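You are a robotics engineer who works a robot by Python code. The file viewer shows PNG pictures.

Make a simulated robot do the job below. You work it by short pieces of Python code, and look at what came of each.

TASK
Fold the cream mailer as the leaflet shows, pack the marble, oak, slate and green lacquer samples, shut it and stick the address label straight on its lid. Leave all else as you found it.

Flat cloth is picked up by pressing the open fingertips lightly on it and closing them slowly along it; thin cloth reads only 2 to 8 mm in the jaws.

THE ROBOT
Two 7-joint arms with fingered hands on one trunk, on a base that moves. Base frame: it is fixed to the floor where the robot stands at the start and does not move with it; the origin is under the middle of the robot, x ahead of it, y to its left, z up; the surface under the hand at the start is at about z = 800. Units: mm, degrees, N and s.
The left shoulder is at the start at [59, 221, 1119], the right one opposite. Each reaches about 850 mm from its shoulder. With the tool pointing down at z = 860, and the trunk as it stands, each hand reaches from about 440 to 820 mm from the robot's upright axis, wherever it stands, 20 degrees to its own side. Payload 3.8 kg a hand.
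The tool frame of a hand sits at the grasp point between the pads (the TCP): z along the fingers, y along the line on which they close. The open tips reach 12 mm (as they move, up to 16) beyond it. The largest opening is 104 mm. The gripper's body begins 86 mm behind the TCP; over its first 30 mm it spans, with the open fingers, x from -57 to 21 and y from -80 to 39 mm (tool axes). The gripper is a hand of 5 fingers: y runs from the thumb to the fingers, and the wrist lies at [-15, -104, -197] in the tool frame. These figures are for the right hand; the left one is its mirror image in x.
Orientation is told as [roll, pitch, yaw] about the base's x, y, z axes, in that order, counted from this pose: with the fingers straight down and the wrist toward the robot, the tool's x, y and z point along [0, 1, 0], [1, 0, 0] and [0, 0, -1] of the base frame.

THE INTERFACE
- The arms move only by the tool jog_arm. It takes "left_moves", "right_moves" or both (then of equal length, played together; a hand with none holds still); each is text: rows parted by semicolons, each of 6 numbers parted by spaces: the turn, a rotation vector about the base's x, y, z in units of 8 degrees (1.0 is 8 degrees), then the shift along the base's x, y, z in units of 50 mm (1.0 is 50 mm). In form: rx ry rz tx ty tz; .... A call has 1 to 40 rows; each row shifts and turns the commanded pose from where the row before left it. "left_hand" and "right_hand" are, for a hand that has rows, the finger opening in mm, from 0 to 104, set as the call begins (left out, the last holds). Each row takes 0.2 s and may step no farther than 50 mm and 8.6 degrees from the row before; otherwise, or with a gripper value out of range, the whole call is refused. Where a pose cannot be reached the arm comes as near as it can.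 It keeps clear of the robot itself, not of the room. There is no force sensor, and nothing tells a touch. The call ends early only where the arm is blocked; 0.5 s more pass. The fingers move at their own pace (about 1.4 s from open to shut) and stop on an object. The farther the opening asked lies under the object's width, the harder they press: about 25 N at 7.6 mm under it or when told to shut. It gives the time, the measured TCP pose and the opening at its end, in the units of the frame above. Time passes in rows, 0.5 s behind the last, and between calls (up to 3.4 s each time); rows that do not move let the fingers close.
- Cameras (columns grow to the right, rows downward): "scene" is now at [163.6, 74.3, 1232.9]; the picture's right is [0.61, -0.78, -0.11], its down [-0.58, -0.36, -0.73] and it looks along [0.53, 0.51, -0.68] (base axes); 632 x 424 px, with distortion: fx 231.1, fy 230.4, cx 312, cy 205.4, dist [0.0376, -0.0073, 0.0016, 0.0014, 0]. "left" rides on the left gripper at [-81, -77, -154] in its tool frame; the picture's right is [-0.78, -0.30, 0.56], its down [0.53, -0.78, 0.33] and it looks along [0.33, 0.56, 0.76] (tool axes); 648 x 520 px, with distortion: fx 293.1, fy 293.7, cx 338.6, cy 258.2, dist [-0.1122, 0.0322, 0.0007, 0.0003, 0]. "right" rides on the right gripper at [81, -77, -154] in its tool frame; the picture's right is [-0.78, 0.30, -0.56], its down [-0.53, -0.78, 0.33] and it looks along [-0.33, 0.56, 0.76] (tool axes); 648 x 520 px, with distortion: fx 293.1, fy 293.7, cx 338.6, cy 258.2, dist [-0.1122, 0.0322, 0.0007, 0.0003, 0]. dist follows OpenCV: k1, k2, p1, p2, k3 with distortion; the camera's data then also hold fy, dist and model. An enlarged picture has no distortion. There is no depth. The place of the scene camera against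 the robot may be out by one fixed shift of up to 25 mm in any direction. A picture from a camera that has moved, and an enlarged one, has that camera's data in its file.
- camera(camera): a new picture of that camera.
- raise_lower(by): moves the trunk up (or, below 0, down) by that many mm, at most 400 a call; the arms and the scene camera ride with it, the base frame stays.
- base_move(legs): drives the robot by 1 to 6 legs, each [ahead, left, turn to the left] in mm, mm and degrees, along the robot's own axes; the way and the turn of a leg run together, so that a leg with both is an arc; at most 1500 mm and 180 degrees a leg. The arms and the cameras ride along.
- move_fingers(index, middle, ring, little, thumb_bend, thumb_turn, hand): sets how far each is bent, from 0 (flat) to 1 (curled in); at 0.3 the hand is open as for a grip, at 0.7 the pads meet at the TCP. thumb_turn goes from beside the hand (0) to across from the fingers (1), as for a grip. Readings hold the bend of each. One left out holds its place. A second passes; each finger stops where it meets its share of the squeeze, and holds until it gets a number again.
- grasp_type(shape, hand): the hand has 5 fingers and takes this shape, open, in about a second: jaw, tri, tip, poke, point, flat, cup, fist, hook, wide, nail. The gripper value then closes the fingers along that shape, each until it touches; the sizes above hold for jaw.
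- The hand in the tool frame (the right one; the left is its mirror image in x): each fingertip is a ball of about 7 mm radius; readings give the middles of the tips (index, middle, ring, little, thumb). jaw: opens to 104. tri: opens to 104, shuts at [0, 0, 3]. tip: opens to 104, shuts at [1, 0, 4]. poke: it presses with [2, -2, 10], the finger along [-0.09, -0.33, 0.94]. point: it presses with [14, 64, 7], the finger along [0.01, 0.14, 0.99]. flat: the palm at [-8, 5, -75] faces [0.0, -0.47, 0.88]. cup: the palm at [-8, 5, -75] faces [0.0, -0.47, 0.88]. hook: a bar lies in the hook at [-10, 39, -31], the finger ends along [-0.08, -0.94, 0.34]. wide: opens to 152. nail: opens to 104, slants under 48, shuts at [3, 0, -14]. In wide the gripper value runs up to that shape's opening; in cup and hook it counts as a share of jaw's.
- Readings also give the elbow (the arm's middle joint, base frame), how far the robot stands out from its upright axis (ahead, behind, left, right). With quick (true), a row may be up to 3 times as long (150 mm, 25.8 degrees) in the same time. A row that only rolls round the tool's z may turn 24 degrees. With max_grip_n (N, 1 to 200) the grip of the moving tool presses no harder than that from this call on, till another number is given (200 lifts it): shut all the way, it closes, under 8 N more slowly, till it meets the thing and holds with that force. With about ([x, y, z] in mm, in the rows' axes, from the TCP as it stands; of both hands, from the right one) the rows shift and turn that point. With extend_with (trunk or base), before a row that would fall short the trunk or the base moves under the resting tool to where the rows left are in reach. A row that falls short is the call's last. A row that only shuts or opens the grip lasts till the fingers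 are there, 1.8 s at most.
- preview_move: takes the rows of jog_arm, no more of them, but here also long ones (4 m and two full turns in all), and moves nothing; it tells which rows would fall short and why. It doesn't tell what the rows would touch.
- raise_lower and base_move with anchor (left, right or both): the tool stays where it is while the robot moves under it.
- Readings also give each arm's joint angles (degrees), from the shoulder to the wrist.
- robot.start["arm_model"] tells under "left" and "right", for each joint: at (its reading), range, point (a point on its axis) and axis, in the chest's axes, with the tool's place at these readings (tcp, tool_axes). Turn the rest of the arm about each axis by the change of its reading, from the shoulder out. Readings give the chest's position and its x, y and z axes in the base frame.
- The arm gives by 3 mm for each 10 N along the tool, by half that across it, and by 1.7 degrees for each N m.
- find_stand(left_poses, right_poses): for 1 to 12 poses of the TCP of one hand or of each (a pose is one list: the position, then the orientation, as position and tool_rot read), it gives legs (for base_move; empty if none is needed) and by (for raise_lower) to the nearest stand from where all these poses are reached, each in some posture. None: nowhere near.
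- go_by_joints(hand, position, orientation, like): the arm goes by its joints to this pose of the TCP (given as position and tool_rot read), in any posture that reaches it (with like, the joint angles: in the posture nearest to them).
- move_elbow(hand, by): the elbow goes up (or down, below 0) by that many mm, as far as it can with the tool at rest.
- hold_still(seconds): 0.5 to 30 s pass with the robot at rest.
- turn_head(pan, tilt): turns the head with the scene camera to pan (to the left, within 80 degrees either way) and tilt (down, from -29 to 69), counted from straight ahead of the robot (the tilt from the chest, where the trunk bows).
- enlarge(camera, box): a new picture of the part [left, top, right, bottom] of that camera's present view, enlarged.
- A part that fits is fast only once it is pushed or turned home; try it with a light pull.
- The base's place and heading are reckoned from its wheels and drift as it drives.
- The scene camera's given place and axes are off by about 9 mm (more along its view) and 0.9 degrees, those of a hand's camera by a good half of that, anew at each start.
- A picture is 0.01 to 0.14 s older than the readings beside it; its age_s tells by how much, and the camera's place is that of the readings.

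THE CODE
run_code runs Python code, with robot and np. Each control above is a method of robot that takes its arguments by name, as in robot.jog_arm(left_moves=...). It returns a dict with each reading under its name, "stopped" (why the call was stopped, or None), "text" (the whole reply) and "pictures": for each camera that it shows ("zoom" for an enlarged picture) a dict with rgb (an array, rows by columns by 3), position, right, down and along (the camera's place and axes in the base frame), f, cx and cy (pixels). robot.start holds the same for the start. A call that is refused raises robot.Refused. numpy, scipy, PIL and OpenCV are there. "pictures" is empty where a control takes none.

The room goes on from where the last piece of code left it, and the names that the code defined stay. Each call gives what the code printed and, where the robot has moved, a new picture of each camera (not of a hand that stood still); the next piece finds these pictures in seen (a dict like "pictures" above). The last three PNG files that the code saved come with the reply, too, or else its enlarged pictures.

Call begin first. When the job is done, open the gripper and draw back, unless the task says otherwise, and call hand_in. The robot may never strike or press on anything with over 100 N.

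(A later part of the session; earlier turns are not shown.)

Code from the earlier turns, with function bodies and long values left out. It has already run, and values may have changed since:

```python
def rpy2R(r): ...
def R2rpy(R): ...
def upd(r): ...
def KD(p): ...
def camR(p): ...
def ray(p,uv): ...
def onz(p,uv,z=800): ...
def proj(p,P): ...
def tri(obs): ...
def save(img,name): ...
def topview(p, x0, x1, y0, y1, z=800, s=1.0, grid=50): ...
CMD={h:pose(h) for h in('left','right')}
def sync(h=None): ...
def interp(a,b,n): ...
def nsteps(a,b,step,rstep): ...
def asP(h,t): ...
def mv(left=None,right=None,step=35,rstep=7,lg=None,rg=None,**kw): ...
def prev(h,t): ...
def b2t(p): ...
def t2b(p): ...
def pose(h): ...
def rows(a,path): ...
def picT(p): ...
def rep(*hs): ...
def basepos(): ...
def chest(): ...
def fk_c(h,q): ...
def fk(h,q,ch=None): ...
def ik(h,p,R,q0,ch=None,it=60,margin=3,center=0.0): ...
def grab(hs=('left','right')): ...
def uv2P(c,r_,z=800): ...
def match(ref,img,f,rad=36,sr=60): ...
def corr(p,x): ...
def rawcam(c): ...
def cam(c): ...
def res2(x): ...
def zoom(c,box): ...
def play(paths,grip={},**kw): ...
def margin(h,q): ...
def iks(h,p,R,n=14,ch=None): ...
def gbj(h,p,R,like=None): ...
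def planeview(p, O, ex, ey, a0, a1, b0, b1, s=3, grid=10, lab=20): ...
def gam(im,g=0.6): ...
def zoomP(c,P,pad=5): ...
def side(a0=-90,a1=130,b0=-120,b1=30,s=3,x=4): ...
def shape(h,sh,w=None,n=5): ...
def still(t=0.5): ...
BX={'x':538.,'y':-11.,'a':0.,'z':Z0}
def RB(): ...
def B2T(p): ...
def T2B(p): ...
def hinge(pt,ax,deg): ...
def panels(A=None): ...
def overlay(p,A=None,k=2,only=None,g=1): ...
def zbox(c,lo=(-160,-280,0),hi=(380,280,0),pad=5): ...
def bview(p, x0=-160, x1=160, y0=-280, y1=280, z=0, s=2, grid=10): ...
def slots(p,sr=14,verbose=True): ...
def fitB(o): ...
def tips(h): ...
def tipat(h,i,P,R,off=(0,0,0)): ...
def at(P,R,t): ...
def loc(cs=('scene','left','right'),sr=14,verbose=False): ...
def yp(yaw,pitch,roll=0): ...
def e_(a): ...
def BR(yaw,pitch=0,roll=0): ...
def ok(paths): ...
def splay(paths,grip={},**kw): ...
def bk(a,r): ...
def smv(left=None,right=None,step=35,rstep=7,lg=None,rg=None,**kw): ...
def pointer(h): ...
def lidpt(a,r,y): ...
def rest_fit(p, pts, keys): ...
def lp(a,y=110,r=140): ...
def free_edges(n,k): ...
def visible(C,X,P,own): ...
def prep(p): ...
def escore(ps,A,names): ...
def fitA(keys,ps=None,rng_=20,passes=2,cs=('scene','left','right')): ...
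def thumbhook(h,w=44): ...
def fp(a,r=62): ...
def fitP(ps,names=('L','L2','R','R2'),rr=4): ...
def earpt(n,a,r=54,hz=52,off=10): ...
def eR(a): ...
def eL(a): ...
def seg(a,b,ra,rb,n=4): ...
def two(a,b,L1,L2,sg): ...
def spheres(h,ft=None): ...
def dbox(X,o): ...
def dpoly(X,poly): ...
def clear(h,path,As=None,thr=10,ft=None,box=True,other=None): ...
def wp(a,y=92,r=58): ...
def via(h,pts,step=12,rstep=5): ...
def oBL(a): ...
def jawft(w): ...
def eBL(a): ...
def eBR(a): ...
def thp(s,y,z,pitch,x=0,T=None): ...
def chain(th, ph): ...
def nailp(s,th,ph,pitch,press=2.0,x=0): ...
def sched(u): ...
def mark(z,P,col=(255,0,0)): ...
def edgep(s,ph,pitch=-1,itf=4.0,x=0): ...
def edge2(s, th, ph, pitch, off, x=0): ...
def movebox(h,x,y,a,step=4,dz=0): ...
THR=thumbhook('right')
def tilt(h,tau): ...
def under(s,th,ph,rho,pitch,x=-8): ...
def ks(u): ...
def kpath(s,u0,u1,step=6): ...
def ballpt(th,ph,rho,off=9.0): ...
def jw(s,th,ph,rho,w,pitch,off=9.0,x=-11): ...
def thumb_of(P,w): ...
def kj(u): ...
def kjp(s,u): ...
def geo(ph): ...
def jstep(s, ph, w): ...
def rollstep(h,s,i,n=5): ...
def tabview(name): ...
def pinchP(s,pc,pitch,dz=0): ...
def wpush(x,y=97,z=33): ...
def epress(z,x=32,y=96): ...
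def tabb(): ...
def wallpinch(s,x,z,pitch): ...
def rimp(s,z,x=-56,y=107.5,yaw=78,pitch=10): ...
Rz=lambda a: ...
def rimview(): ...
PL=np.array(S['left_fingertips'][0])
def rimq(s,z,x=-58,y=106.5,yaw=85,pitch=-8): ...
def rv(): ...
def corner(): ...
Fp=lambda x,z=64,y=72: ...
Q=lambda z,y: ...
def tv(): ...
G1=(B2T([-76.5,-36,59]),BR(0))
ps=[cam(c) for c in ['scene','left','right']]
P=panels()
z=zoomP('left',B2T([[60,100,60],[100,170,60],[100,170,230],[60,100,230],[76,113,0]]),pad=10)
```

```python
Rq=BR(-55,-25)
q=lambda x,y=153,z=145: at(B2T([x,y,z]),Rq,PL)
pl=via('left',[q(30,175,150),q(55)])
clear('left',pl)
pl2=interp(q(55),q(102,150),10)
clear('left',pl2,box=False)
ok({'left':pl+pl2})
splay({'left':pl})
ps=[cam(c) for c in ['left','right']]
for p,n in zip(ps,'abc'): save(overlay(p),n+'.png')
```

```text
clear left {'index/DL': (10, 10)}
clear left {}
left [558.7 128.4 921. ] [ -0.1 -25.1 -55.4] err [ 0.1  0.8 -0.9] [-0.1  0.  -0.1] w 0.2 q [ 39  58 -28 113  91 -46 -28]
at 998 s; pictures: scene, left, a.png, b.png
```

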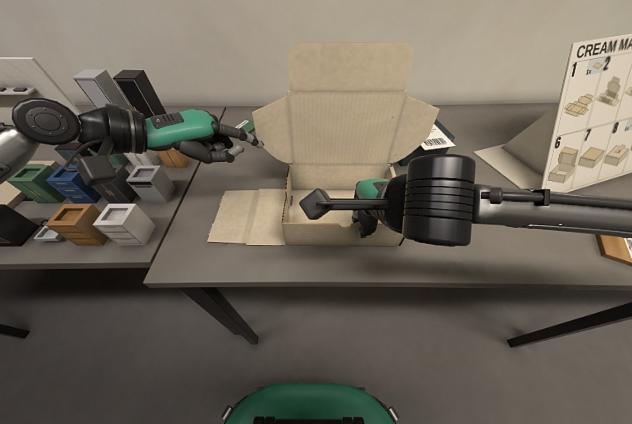

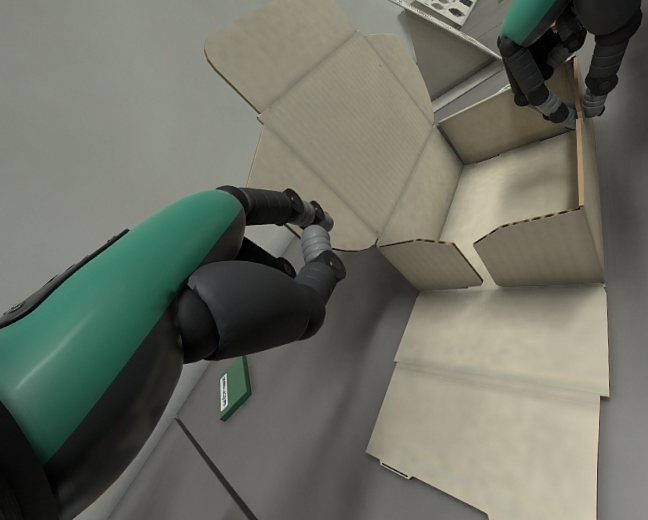

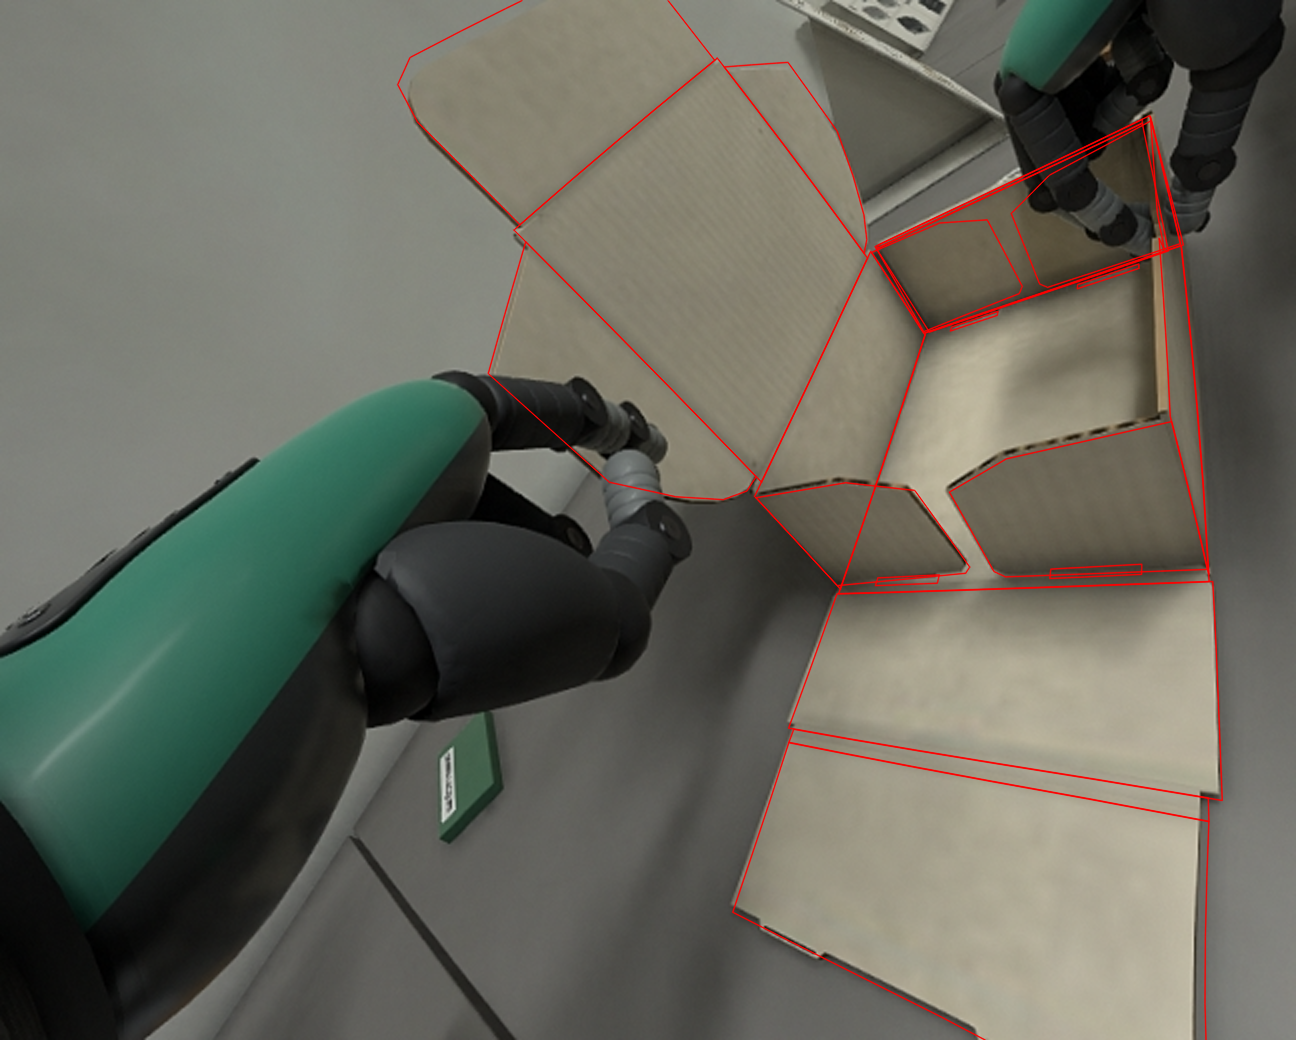

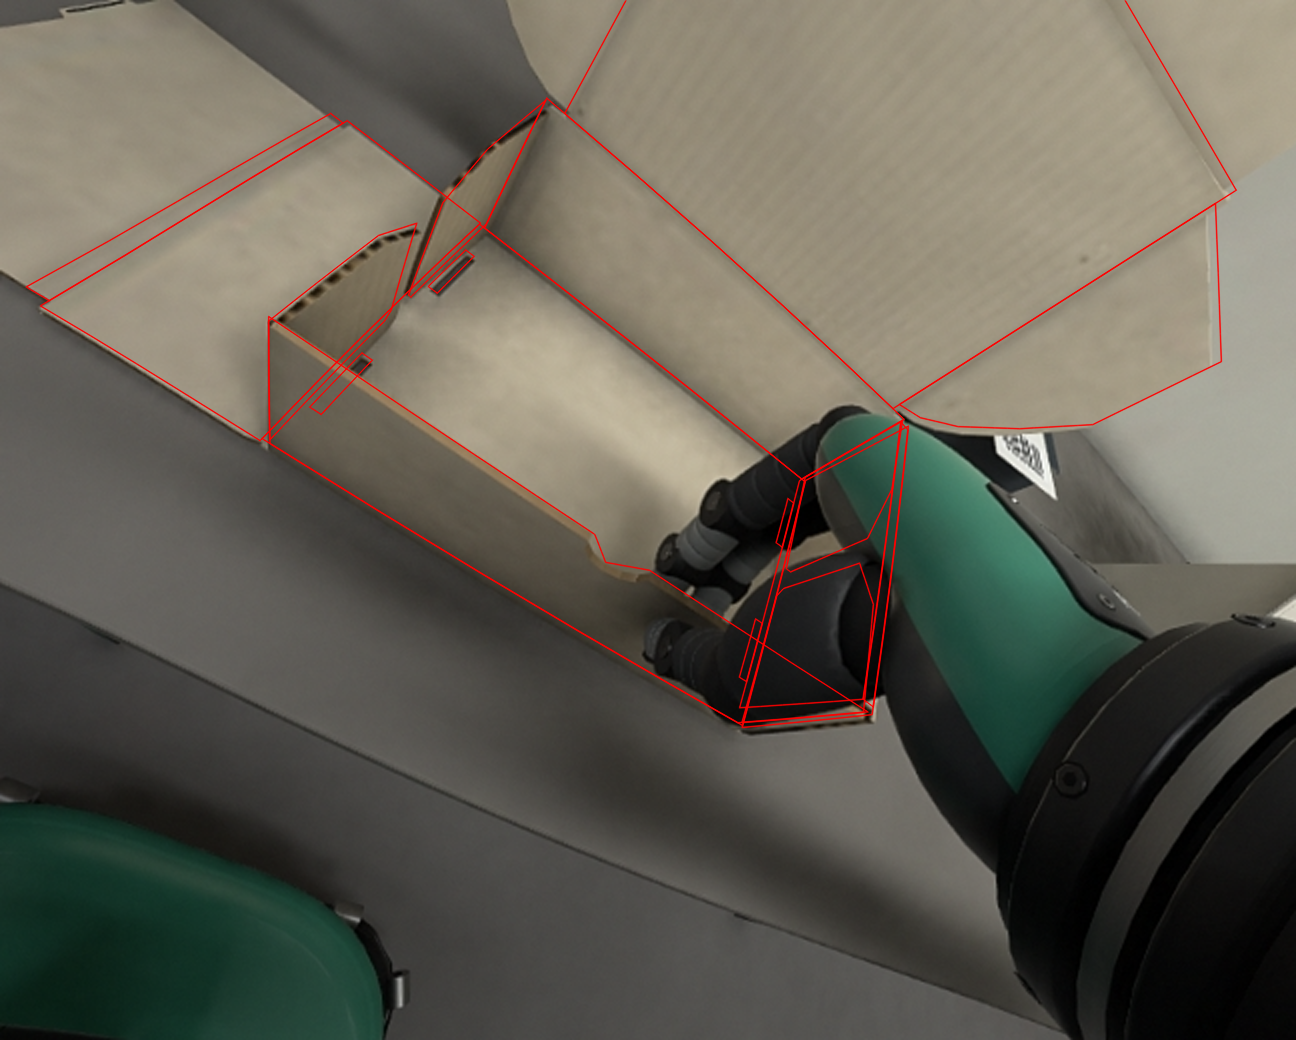

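```python
splay({'left':pl2});still(0.5)
p1=cam('left');save(overlay(p1),'a.png')
splay({'left':interp(CMD['left'],q(40,165,147),8)});still(0.5)
ps=[cam(c) for c in ['scene','left','right']]
fitP(ps,names=('L','L2','F','R','FL'),rr=3)
fitA(['lid','DL','DR'],ps,rng_=14)
save(overlay(ps[1]),'b.png')
print(panels()['DL'].round(1).tolist())
```

```text
left [605.7 126.3 920.3] [  0.  -25.2 -55.5] err [ 0.2  1.9 -1.6] [-0.2 -0.1 -0.2] w 96.1 q [ 47  50 -32 101  90 -51 -32]
left [543.8 140.2 922.5] [ -0.1 -25.3 -55.5] err [ 0.1  0.6 -1.4] [-0.3 -0.1 -0.2] w 0.1 q [ 36  63 -26 115  94 -44 -29]
box {'x': 529.0, 'y': -83.8, 'a': -2.1, 'z': 804.2}
{'lid': -0.2, 'DL': -5.0, 'DR': 10.0}
[[80.1, 101.0, 77.9], [81.4, 114.0, 80.8], [83.4, 129.9, 91.7], [86.3, 148.8, 113.6], [89.4, 166.7, 140.5], [92.4, 166.7, 194.4], [87.9, 101.0, 217.7]]
at 1004 s; pictures: scene, left, a.png, b.png
```

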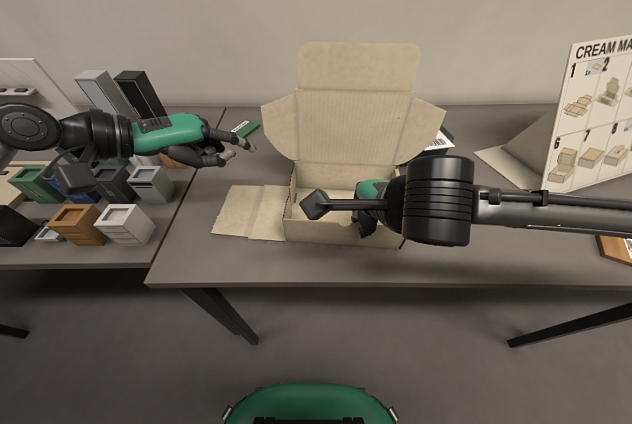

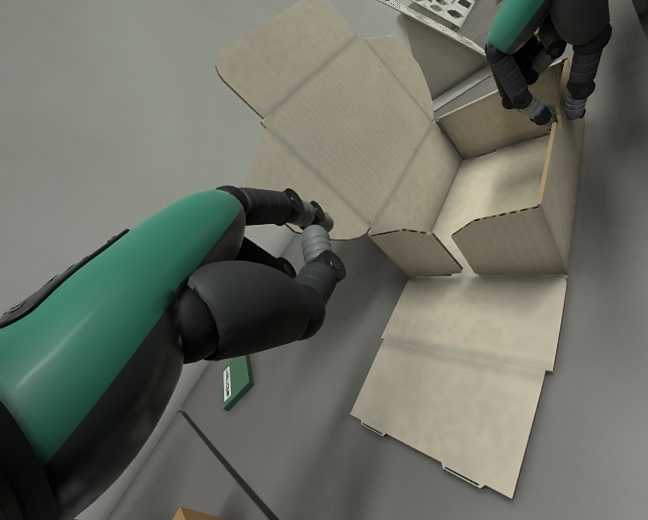

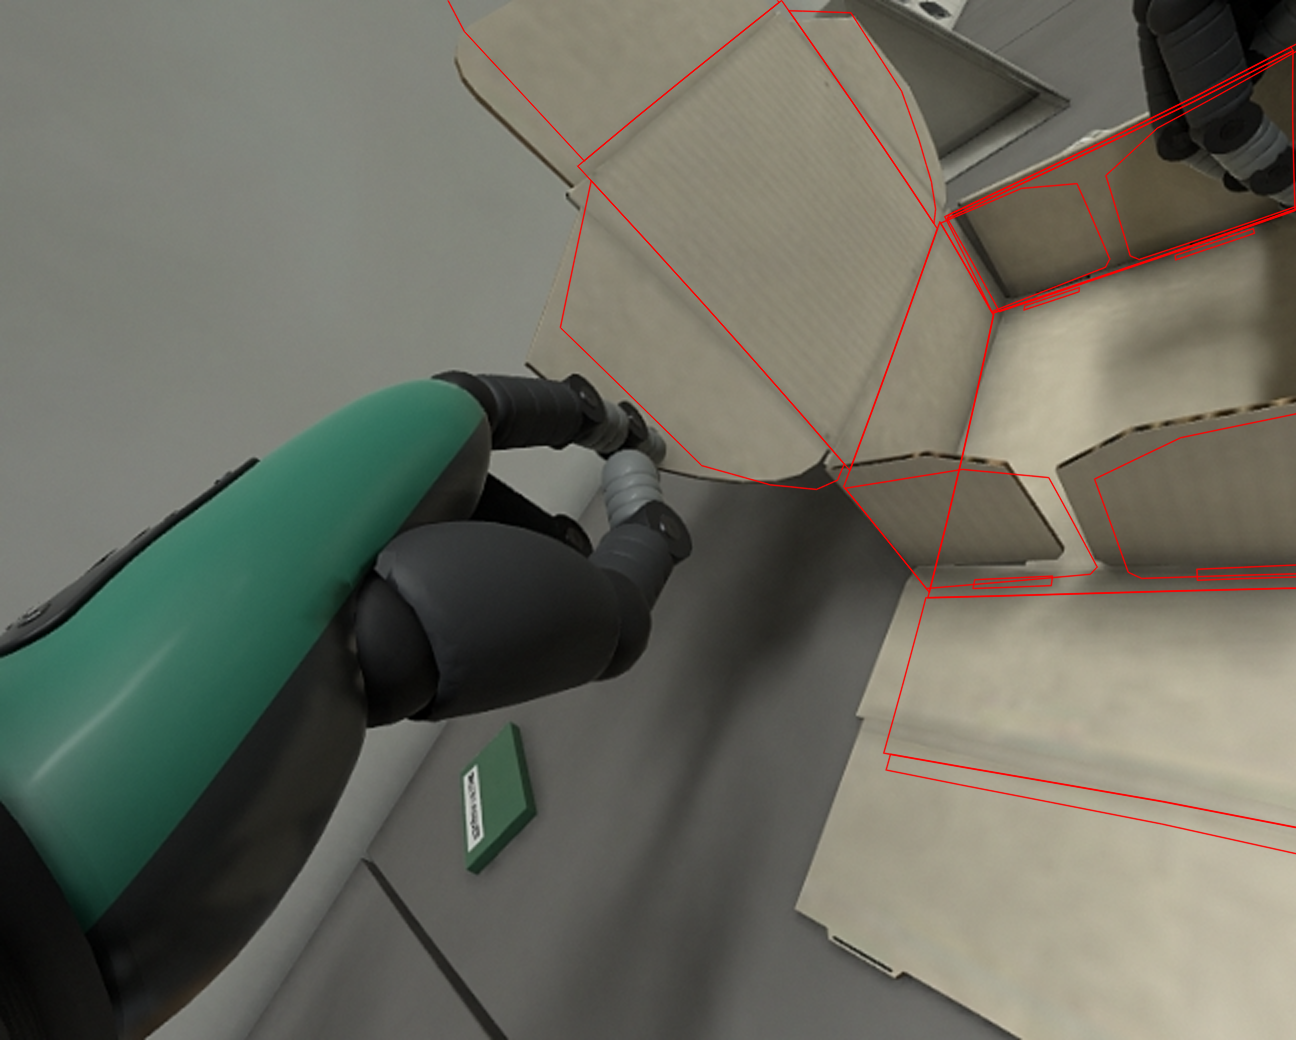

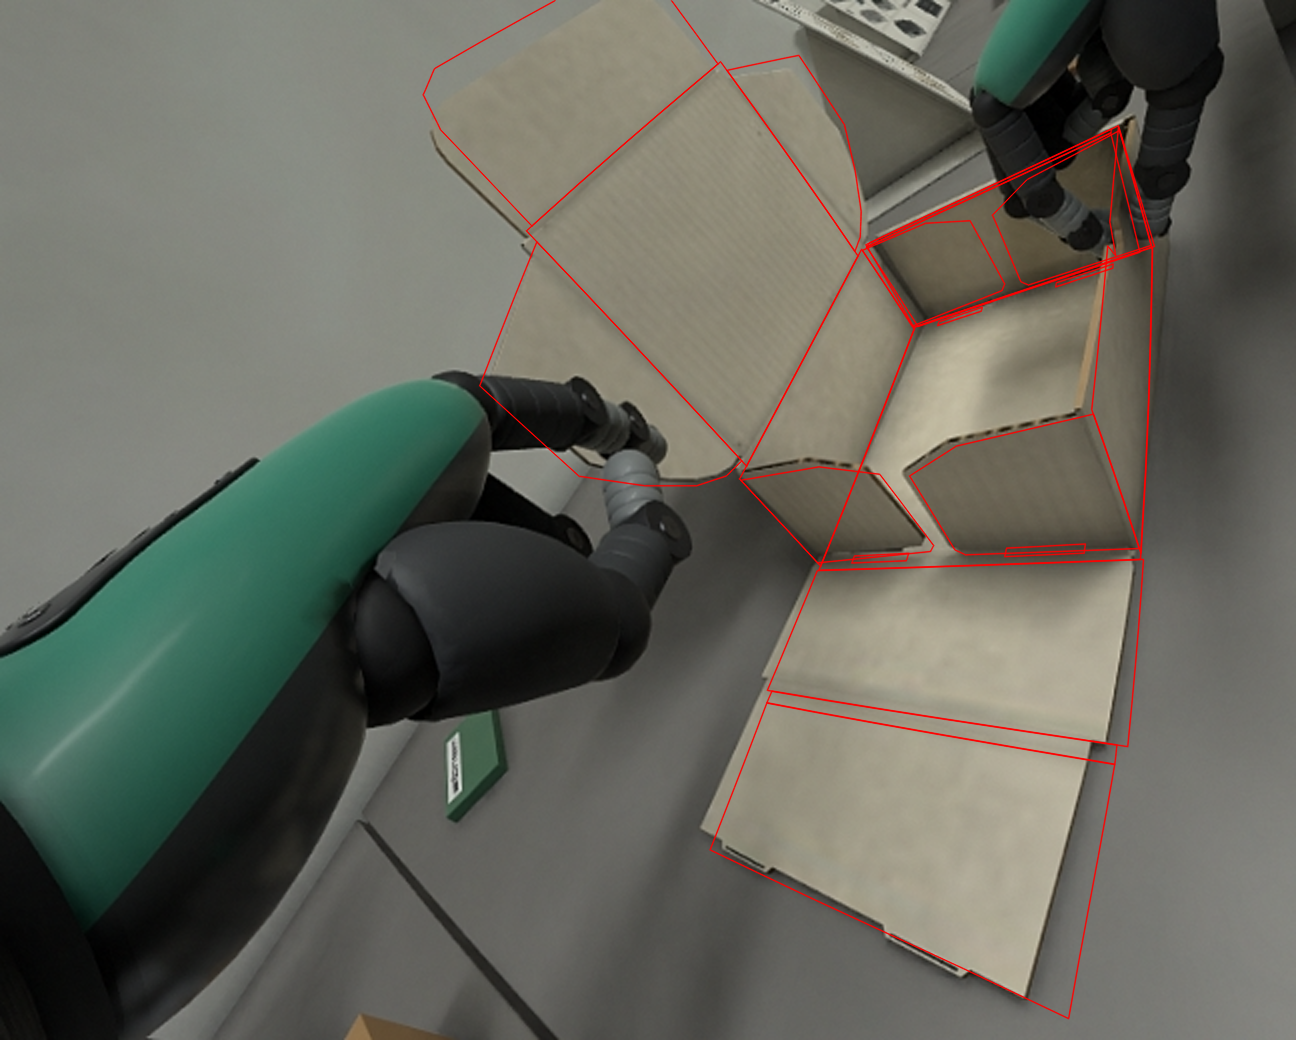

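```python
def fitG(ps,names,dx=6,da=4,verbose=True):
    ps=[prep(p) for p in ps];b0=dict(BX);res=[]
    for a in np.arange(-da,da+.01,1.0):
        for x in np.arange(-dx,dx+.01,2.0):
            for y in np.arange(-dx,dx+.01,2.0):
                BX.update(x=b0['x']+x,y=b0['y']+y,a=b0['a']+a);res.append((escore(ps,{},names),BX['x'],BX['y'],BX['a']))
    res.sort(reverse=True);BX.update(x=res[0][1],y=res[0][2],a=res[0][3])
    fitP(ps,names=names,rr=2)
import time;t0=time.time()
fitG(ps,('L','L2','F','R','FL'));print(time.time()-t0)
fitA(['F','B','lid','DL','DR','FL','BL'],ps,rng_=8)
for p,n in zip(ps,'abc'): save(overlay(p),n+'.png')
print(panels()['DL'].round(1).tolist());print(T2B(tips('right')).round(1))
```

```text
box {'x': 526.2, 'y': -86.0, 'a': -5.0, 'z': 804.2}
30.703752756118774
{'F': 89.0, 'B': 85.0, 'lid': -4.2, 'DL': 8.0, 'DR': 3.0, 'FL': 91.0, 'BL': 91.0}
[[83.1, 101.0, 77.7], [81.8, 113.9, 80.9], [81.3, 129.7, 92.1], [82.3, 148.5, 114.3], [84.1, 166.4, 141.3], [92.7, 166.4, 194.6], [105.5, 101.0, 215.9]]
[[-71.7 -25.1  56.3]
 [-71.6 -43.5  58.2]
 [-78.8 -60.1 124.3]
 [-78.6 -72.  129.2]
 [-84.6 -35.8  56.9]]
at 1004 s; pictures: a.png, b.png, c.png
```

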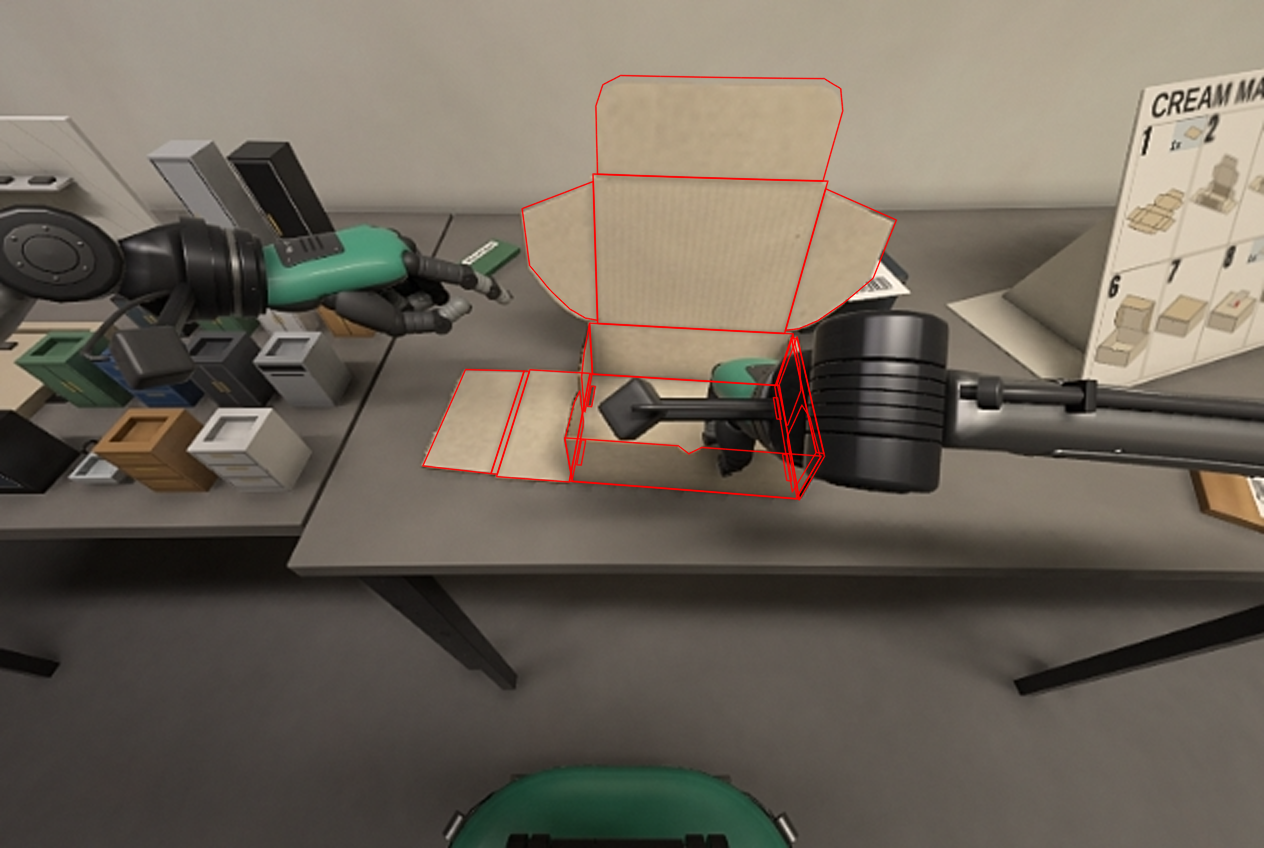

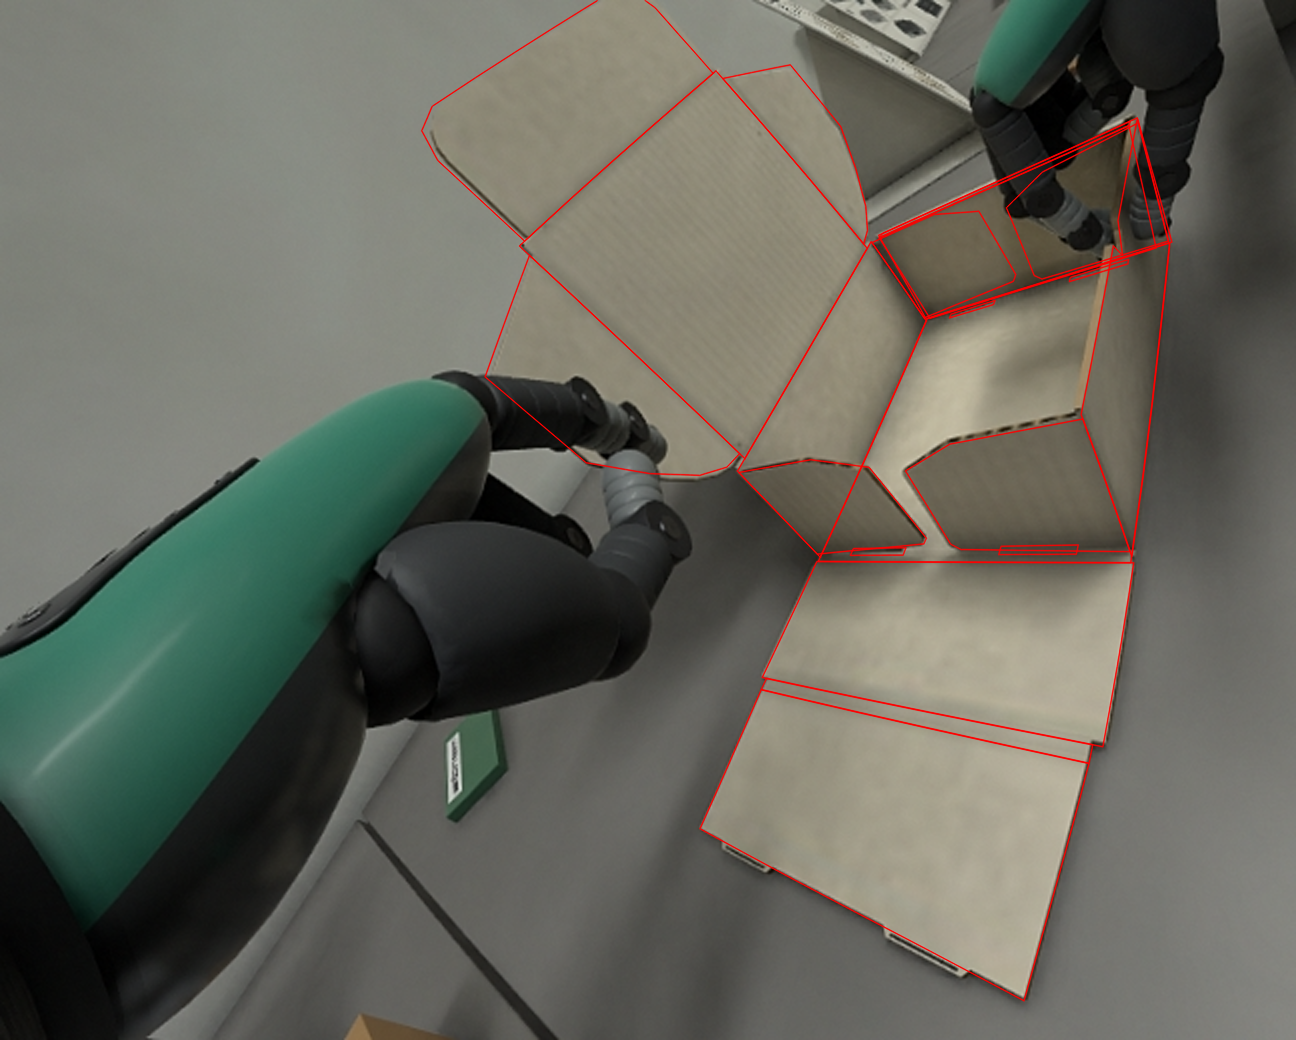

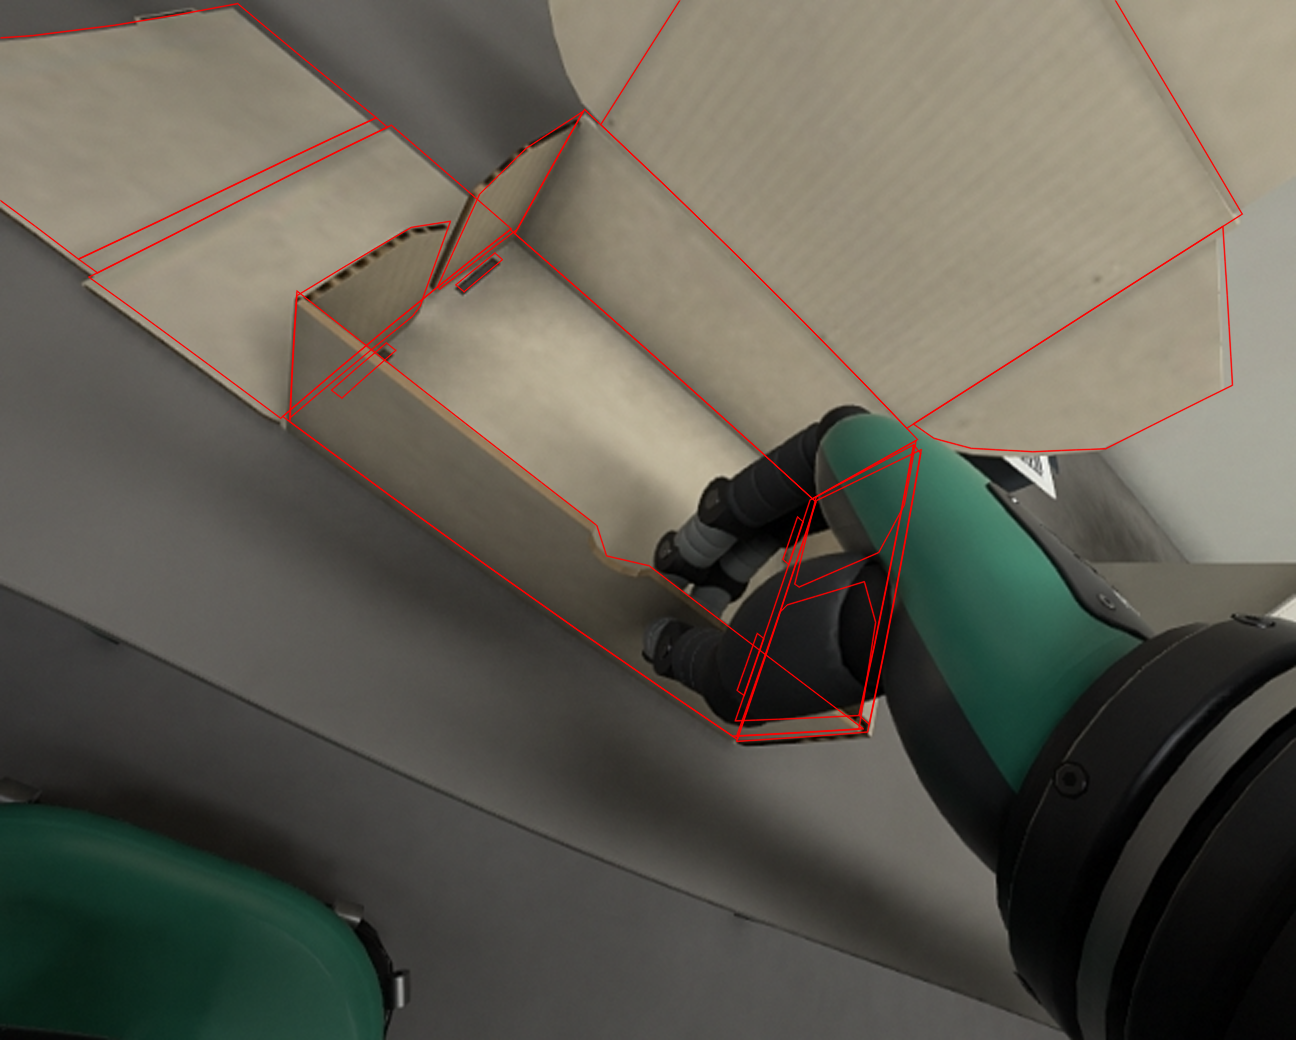

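```python
smv(left=(B2T([-30,250,130]),BR(-75,-20)))
movebox('right',527,-86,0)
THL=thumbhook('left');print(THL,THR)
ps=[cam(c) for c in ['scene','left','right']]
fitP(ps,names=('L','L2','F','R','FL'),rr=4)
for p,n in zip(ps[:2],'abc'): save(overlay(p),n+'.png')
```

```text
left [518.2 165.2 933.8] [  0.2 -20.5 -80. ] err [ 0.1 -0.5 -0.4] [-0.5 -0.3  0.1] w 0.1 q [ 44  57 -26 102 112 -72 -55]
right [ 451.1 -119.7  861.7] [-0.  -0.1  5. ] err [ 3.4  2.8 -1.5] [ 0.  -0.1 -0.2] w 2.2 q [ 82  57 -86 138  40 -81  78]
right [ 451.  -119.8  861.7] [-0.  -0.1  4.9] err [ 3.3  2.7 -1.5] [ 0.  -0.1 -0.3] w 2.2 q [ 82  57 -86 138  40 -81  78]
[[-4.2, -9.7, -52.2], [9.2, -3.7, -47.6], [24.3, -6.9, -55.2], [36.6, -7.6, -62.1], [-0.7, -30.2, -15.0]] [0.97, 0.93, 0.95, 0.96, 0.4, 1.0]
[ -0.7 -30.2 -15. ] [  1.4 -29.8 -14.7]
box {'x': 530.5, 'y': -91.2, 'a': -1.3, 'z': 804.2}
at 1012 s; pictures: scene, right, left, a.png, b.png
```

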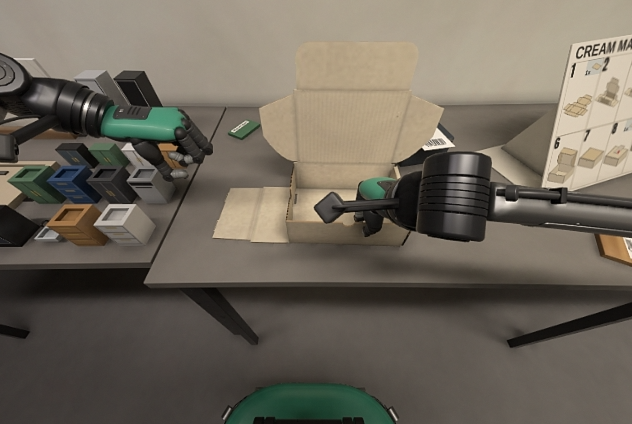

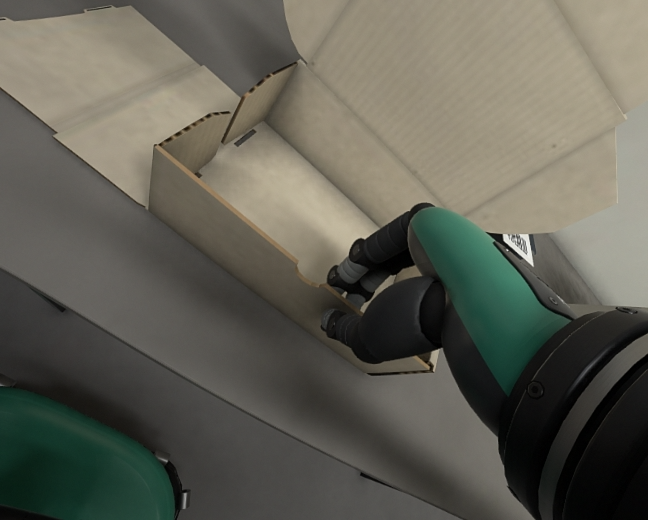

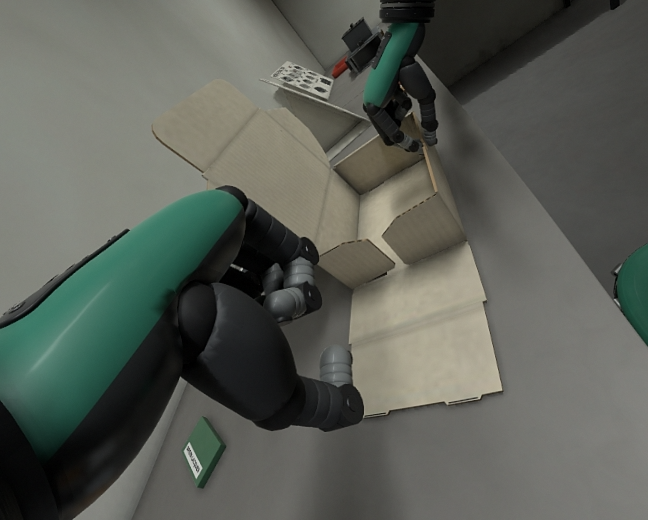

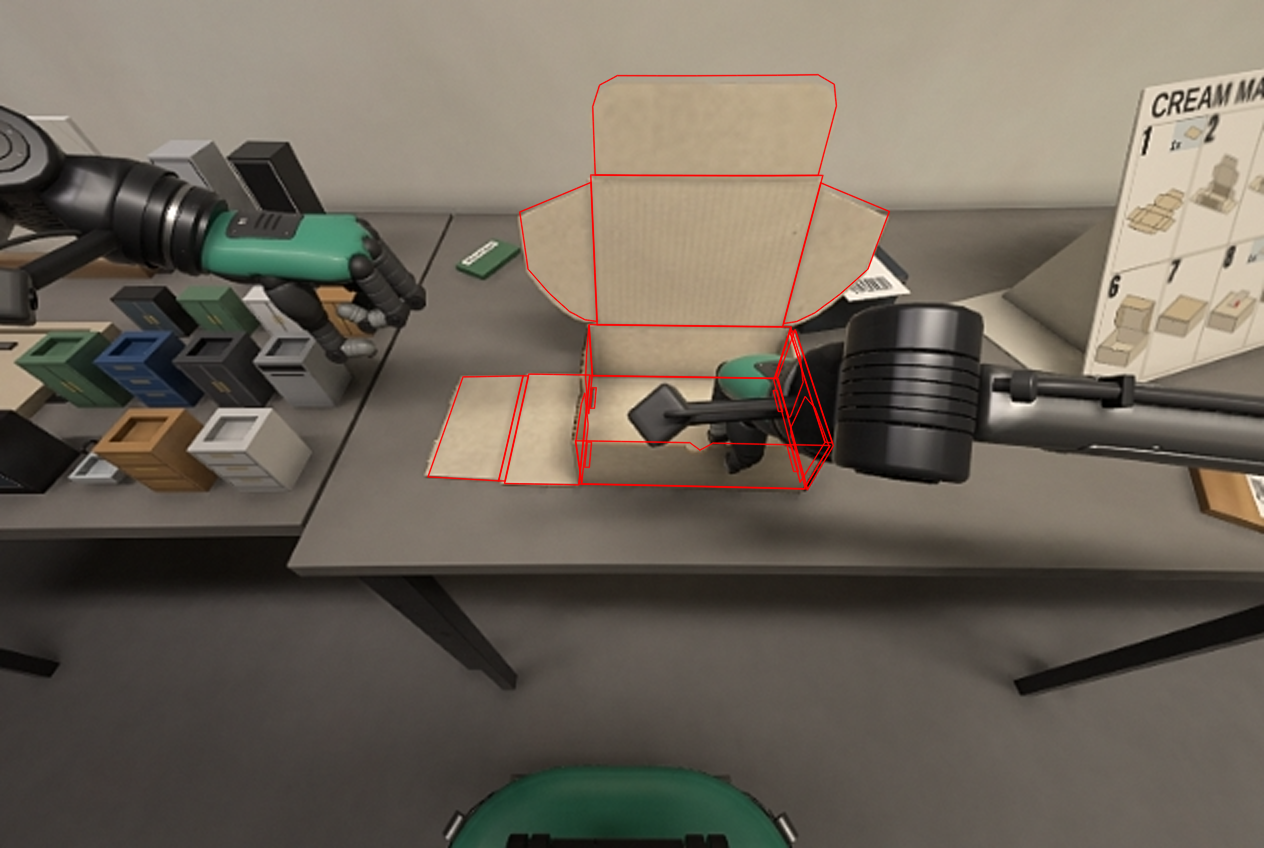

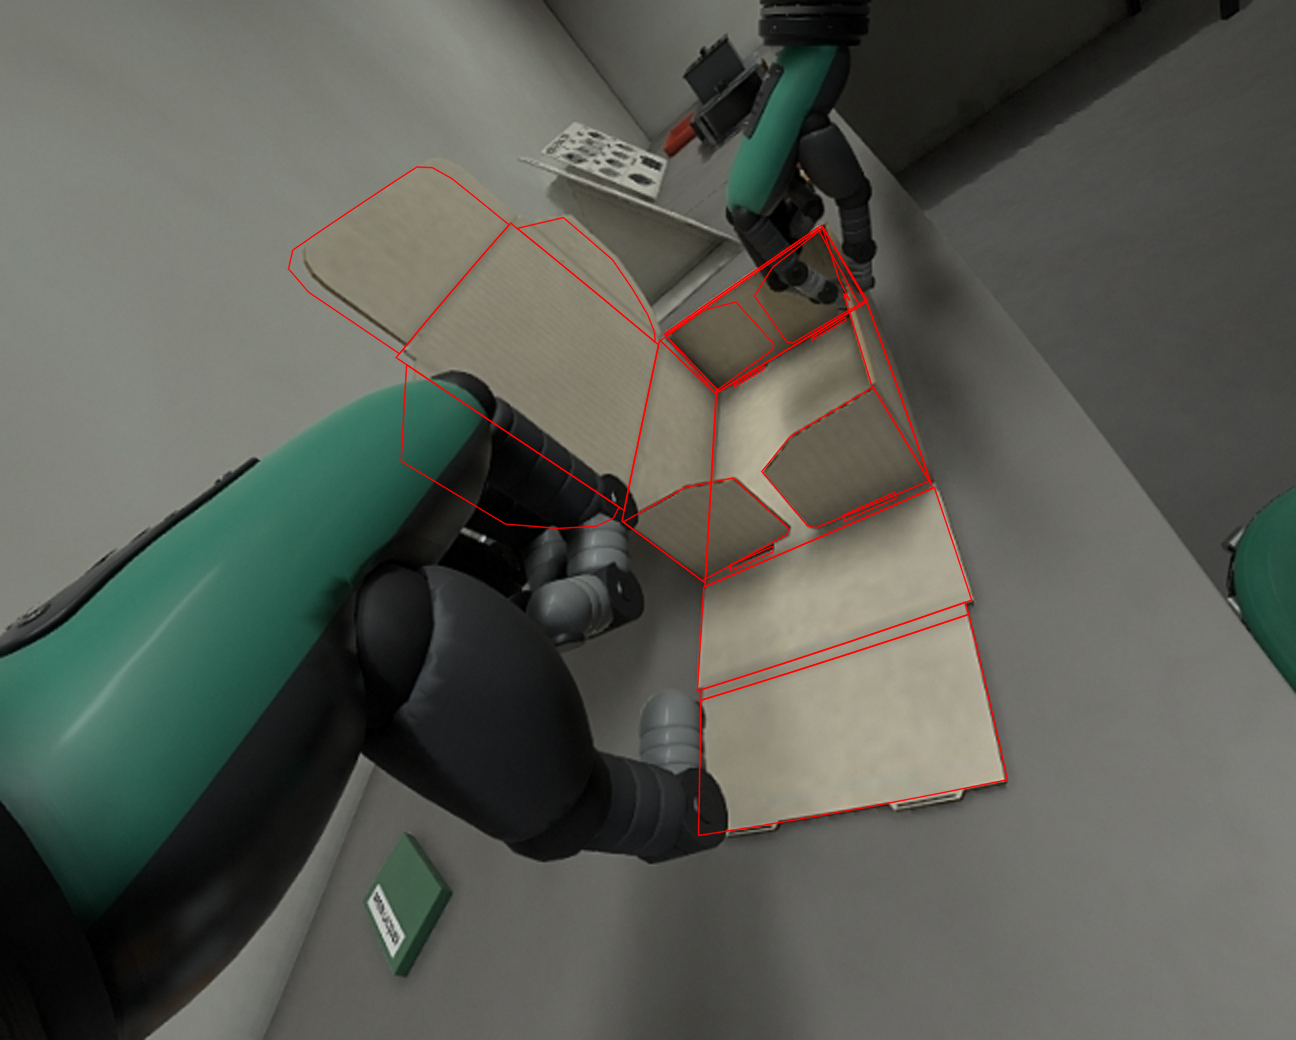

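```python
play({'right':[CMD['right']]*4},{'right':24})
ps=[cam(c) for c in ['scene','left','right']]
fitP(ps,names=('L','L2','F','R','FL'),rr=3)
G1=(B2T([-77.0,-30,57])-[3,2,-1],BR(0))
splay({'right':interp(CMD['right'],G1,4)})
print(T2B(tips('right')).round(1))
play({'right':[G1]*6},{'right':0},max_grip_n=15);rep('right')
print(T2B(tips('right')).round(1))
ps=[cam(c) for c in ['scene','left','right']]
fitP(ps,names=('L','L2','F','R','FL'),rr=3)
fitA(['F','B','lid','DL','DR','FL','BL'],ps,rng_=6)
print(panels()['DL'].round(1).tolist())
for p,n in zip(ps[1:],'abc'): save(overlay(p),n+'.png')
```

```text
box {'x': 529.8, 'y': -90.5, 'a': -1.4, 'z': 804.2}
right [ 451.3 -120.1  861.8] [ 0.1 -0.1 -1.4] err [ 2.2  0.5 -0.4] [ 0.1 -0.1  0. ] w 23.7 q [ 82  54 -85 137  39 -87  84]
[[-58.7 -22.8  53.9]
 [-59.5 -40.3  53.8]
 [-85.4 -56.3 112.9]
 [-86.7 -67.8 119. ]
 [-97.2 -31.5  54.2]]
right [ 451.3 -120.2  861.7] [ 0.1 -0.1 -1.3] err [ 2.3  0.4 -0.5] [ 0.1 -0.1  0.1] w 0.8 q [ 82  54 -85 137  39 -87  84]
[[-72.7 -24.   53.7]
 [-72.7 -40.9  54.7]
 [-83.3 -57.2 122. ]
 [-83.6 -69.  126.6]
 [-85.5 -31.3  55.9]]
box {'x': 530.8, 'y': -89.5, 'a': -1.6, 'z': 804.2}
{'F': 89.0, 'B': 87.0, 'lid': -4.2, 'DL': 12.0, 'DR': 2.0, 'FL': 92.0, 'BL': 92.0}
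[[80.4, 101.0, 77.9], [78.1, 113.7, 81.2], [76.1, 129.4, 92.5], [75.0, 148.0, 114.8], [74.7, 165.6, 142.1], [81.4, 165.6, 195.7], [97.9, 101.0, 216.8]]
at 1018 s; pictures: scene, right, left, a.png, b.png
```

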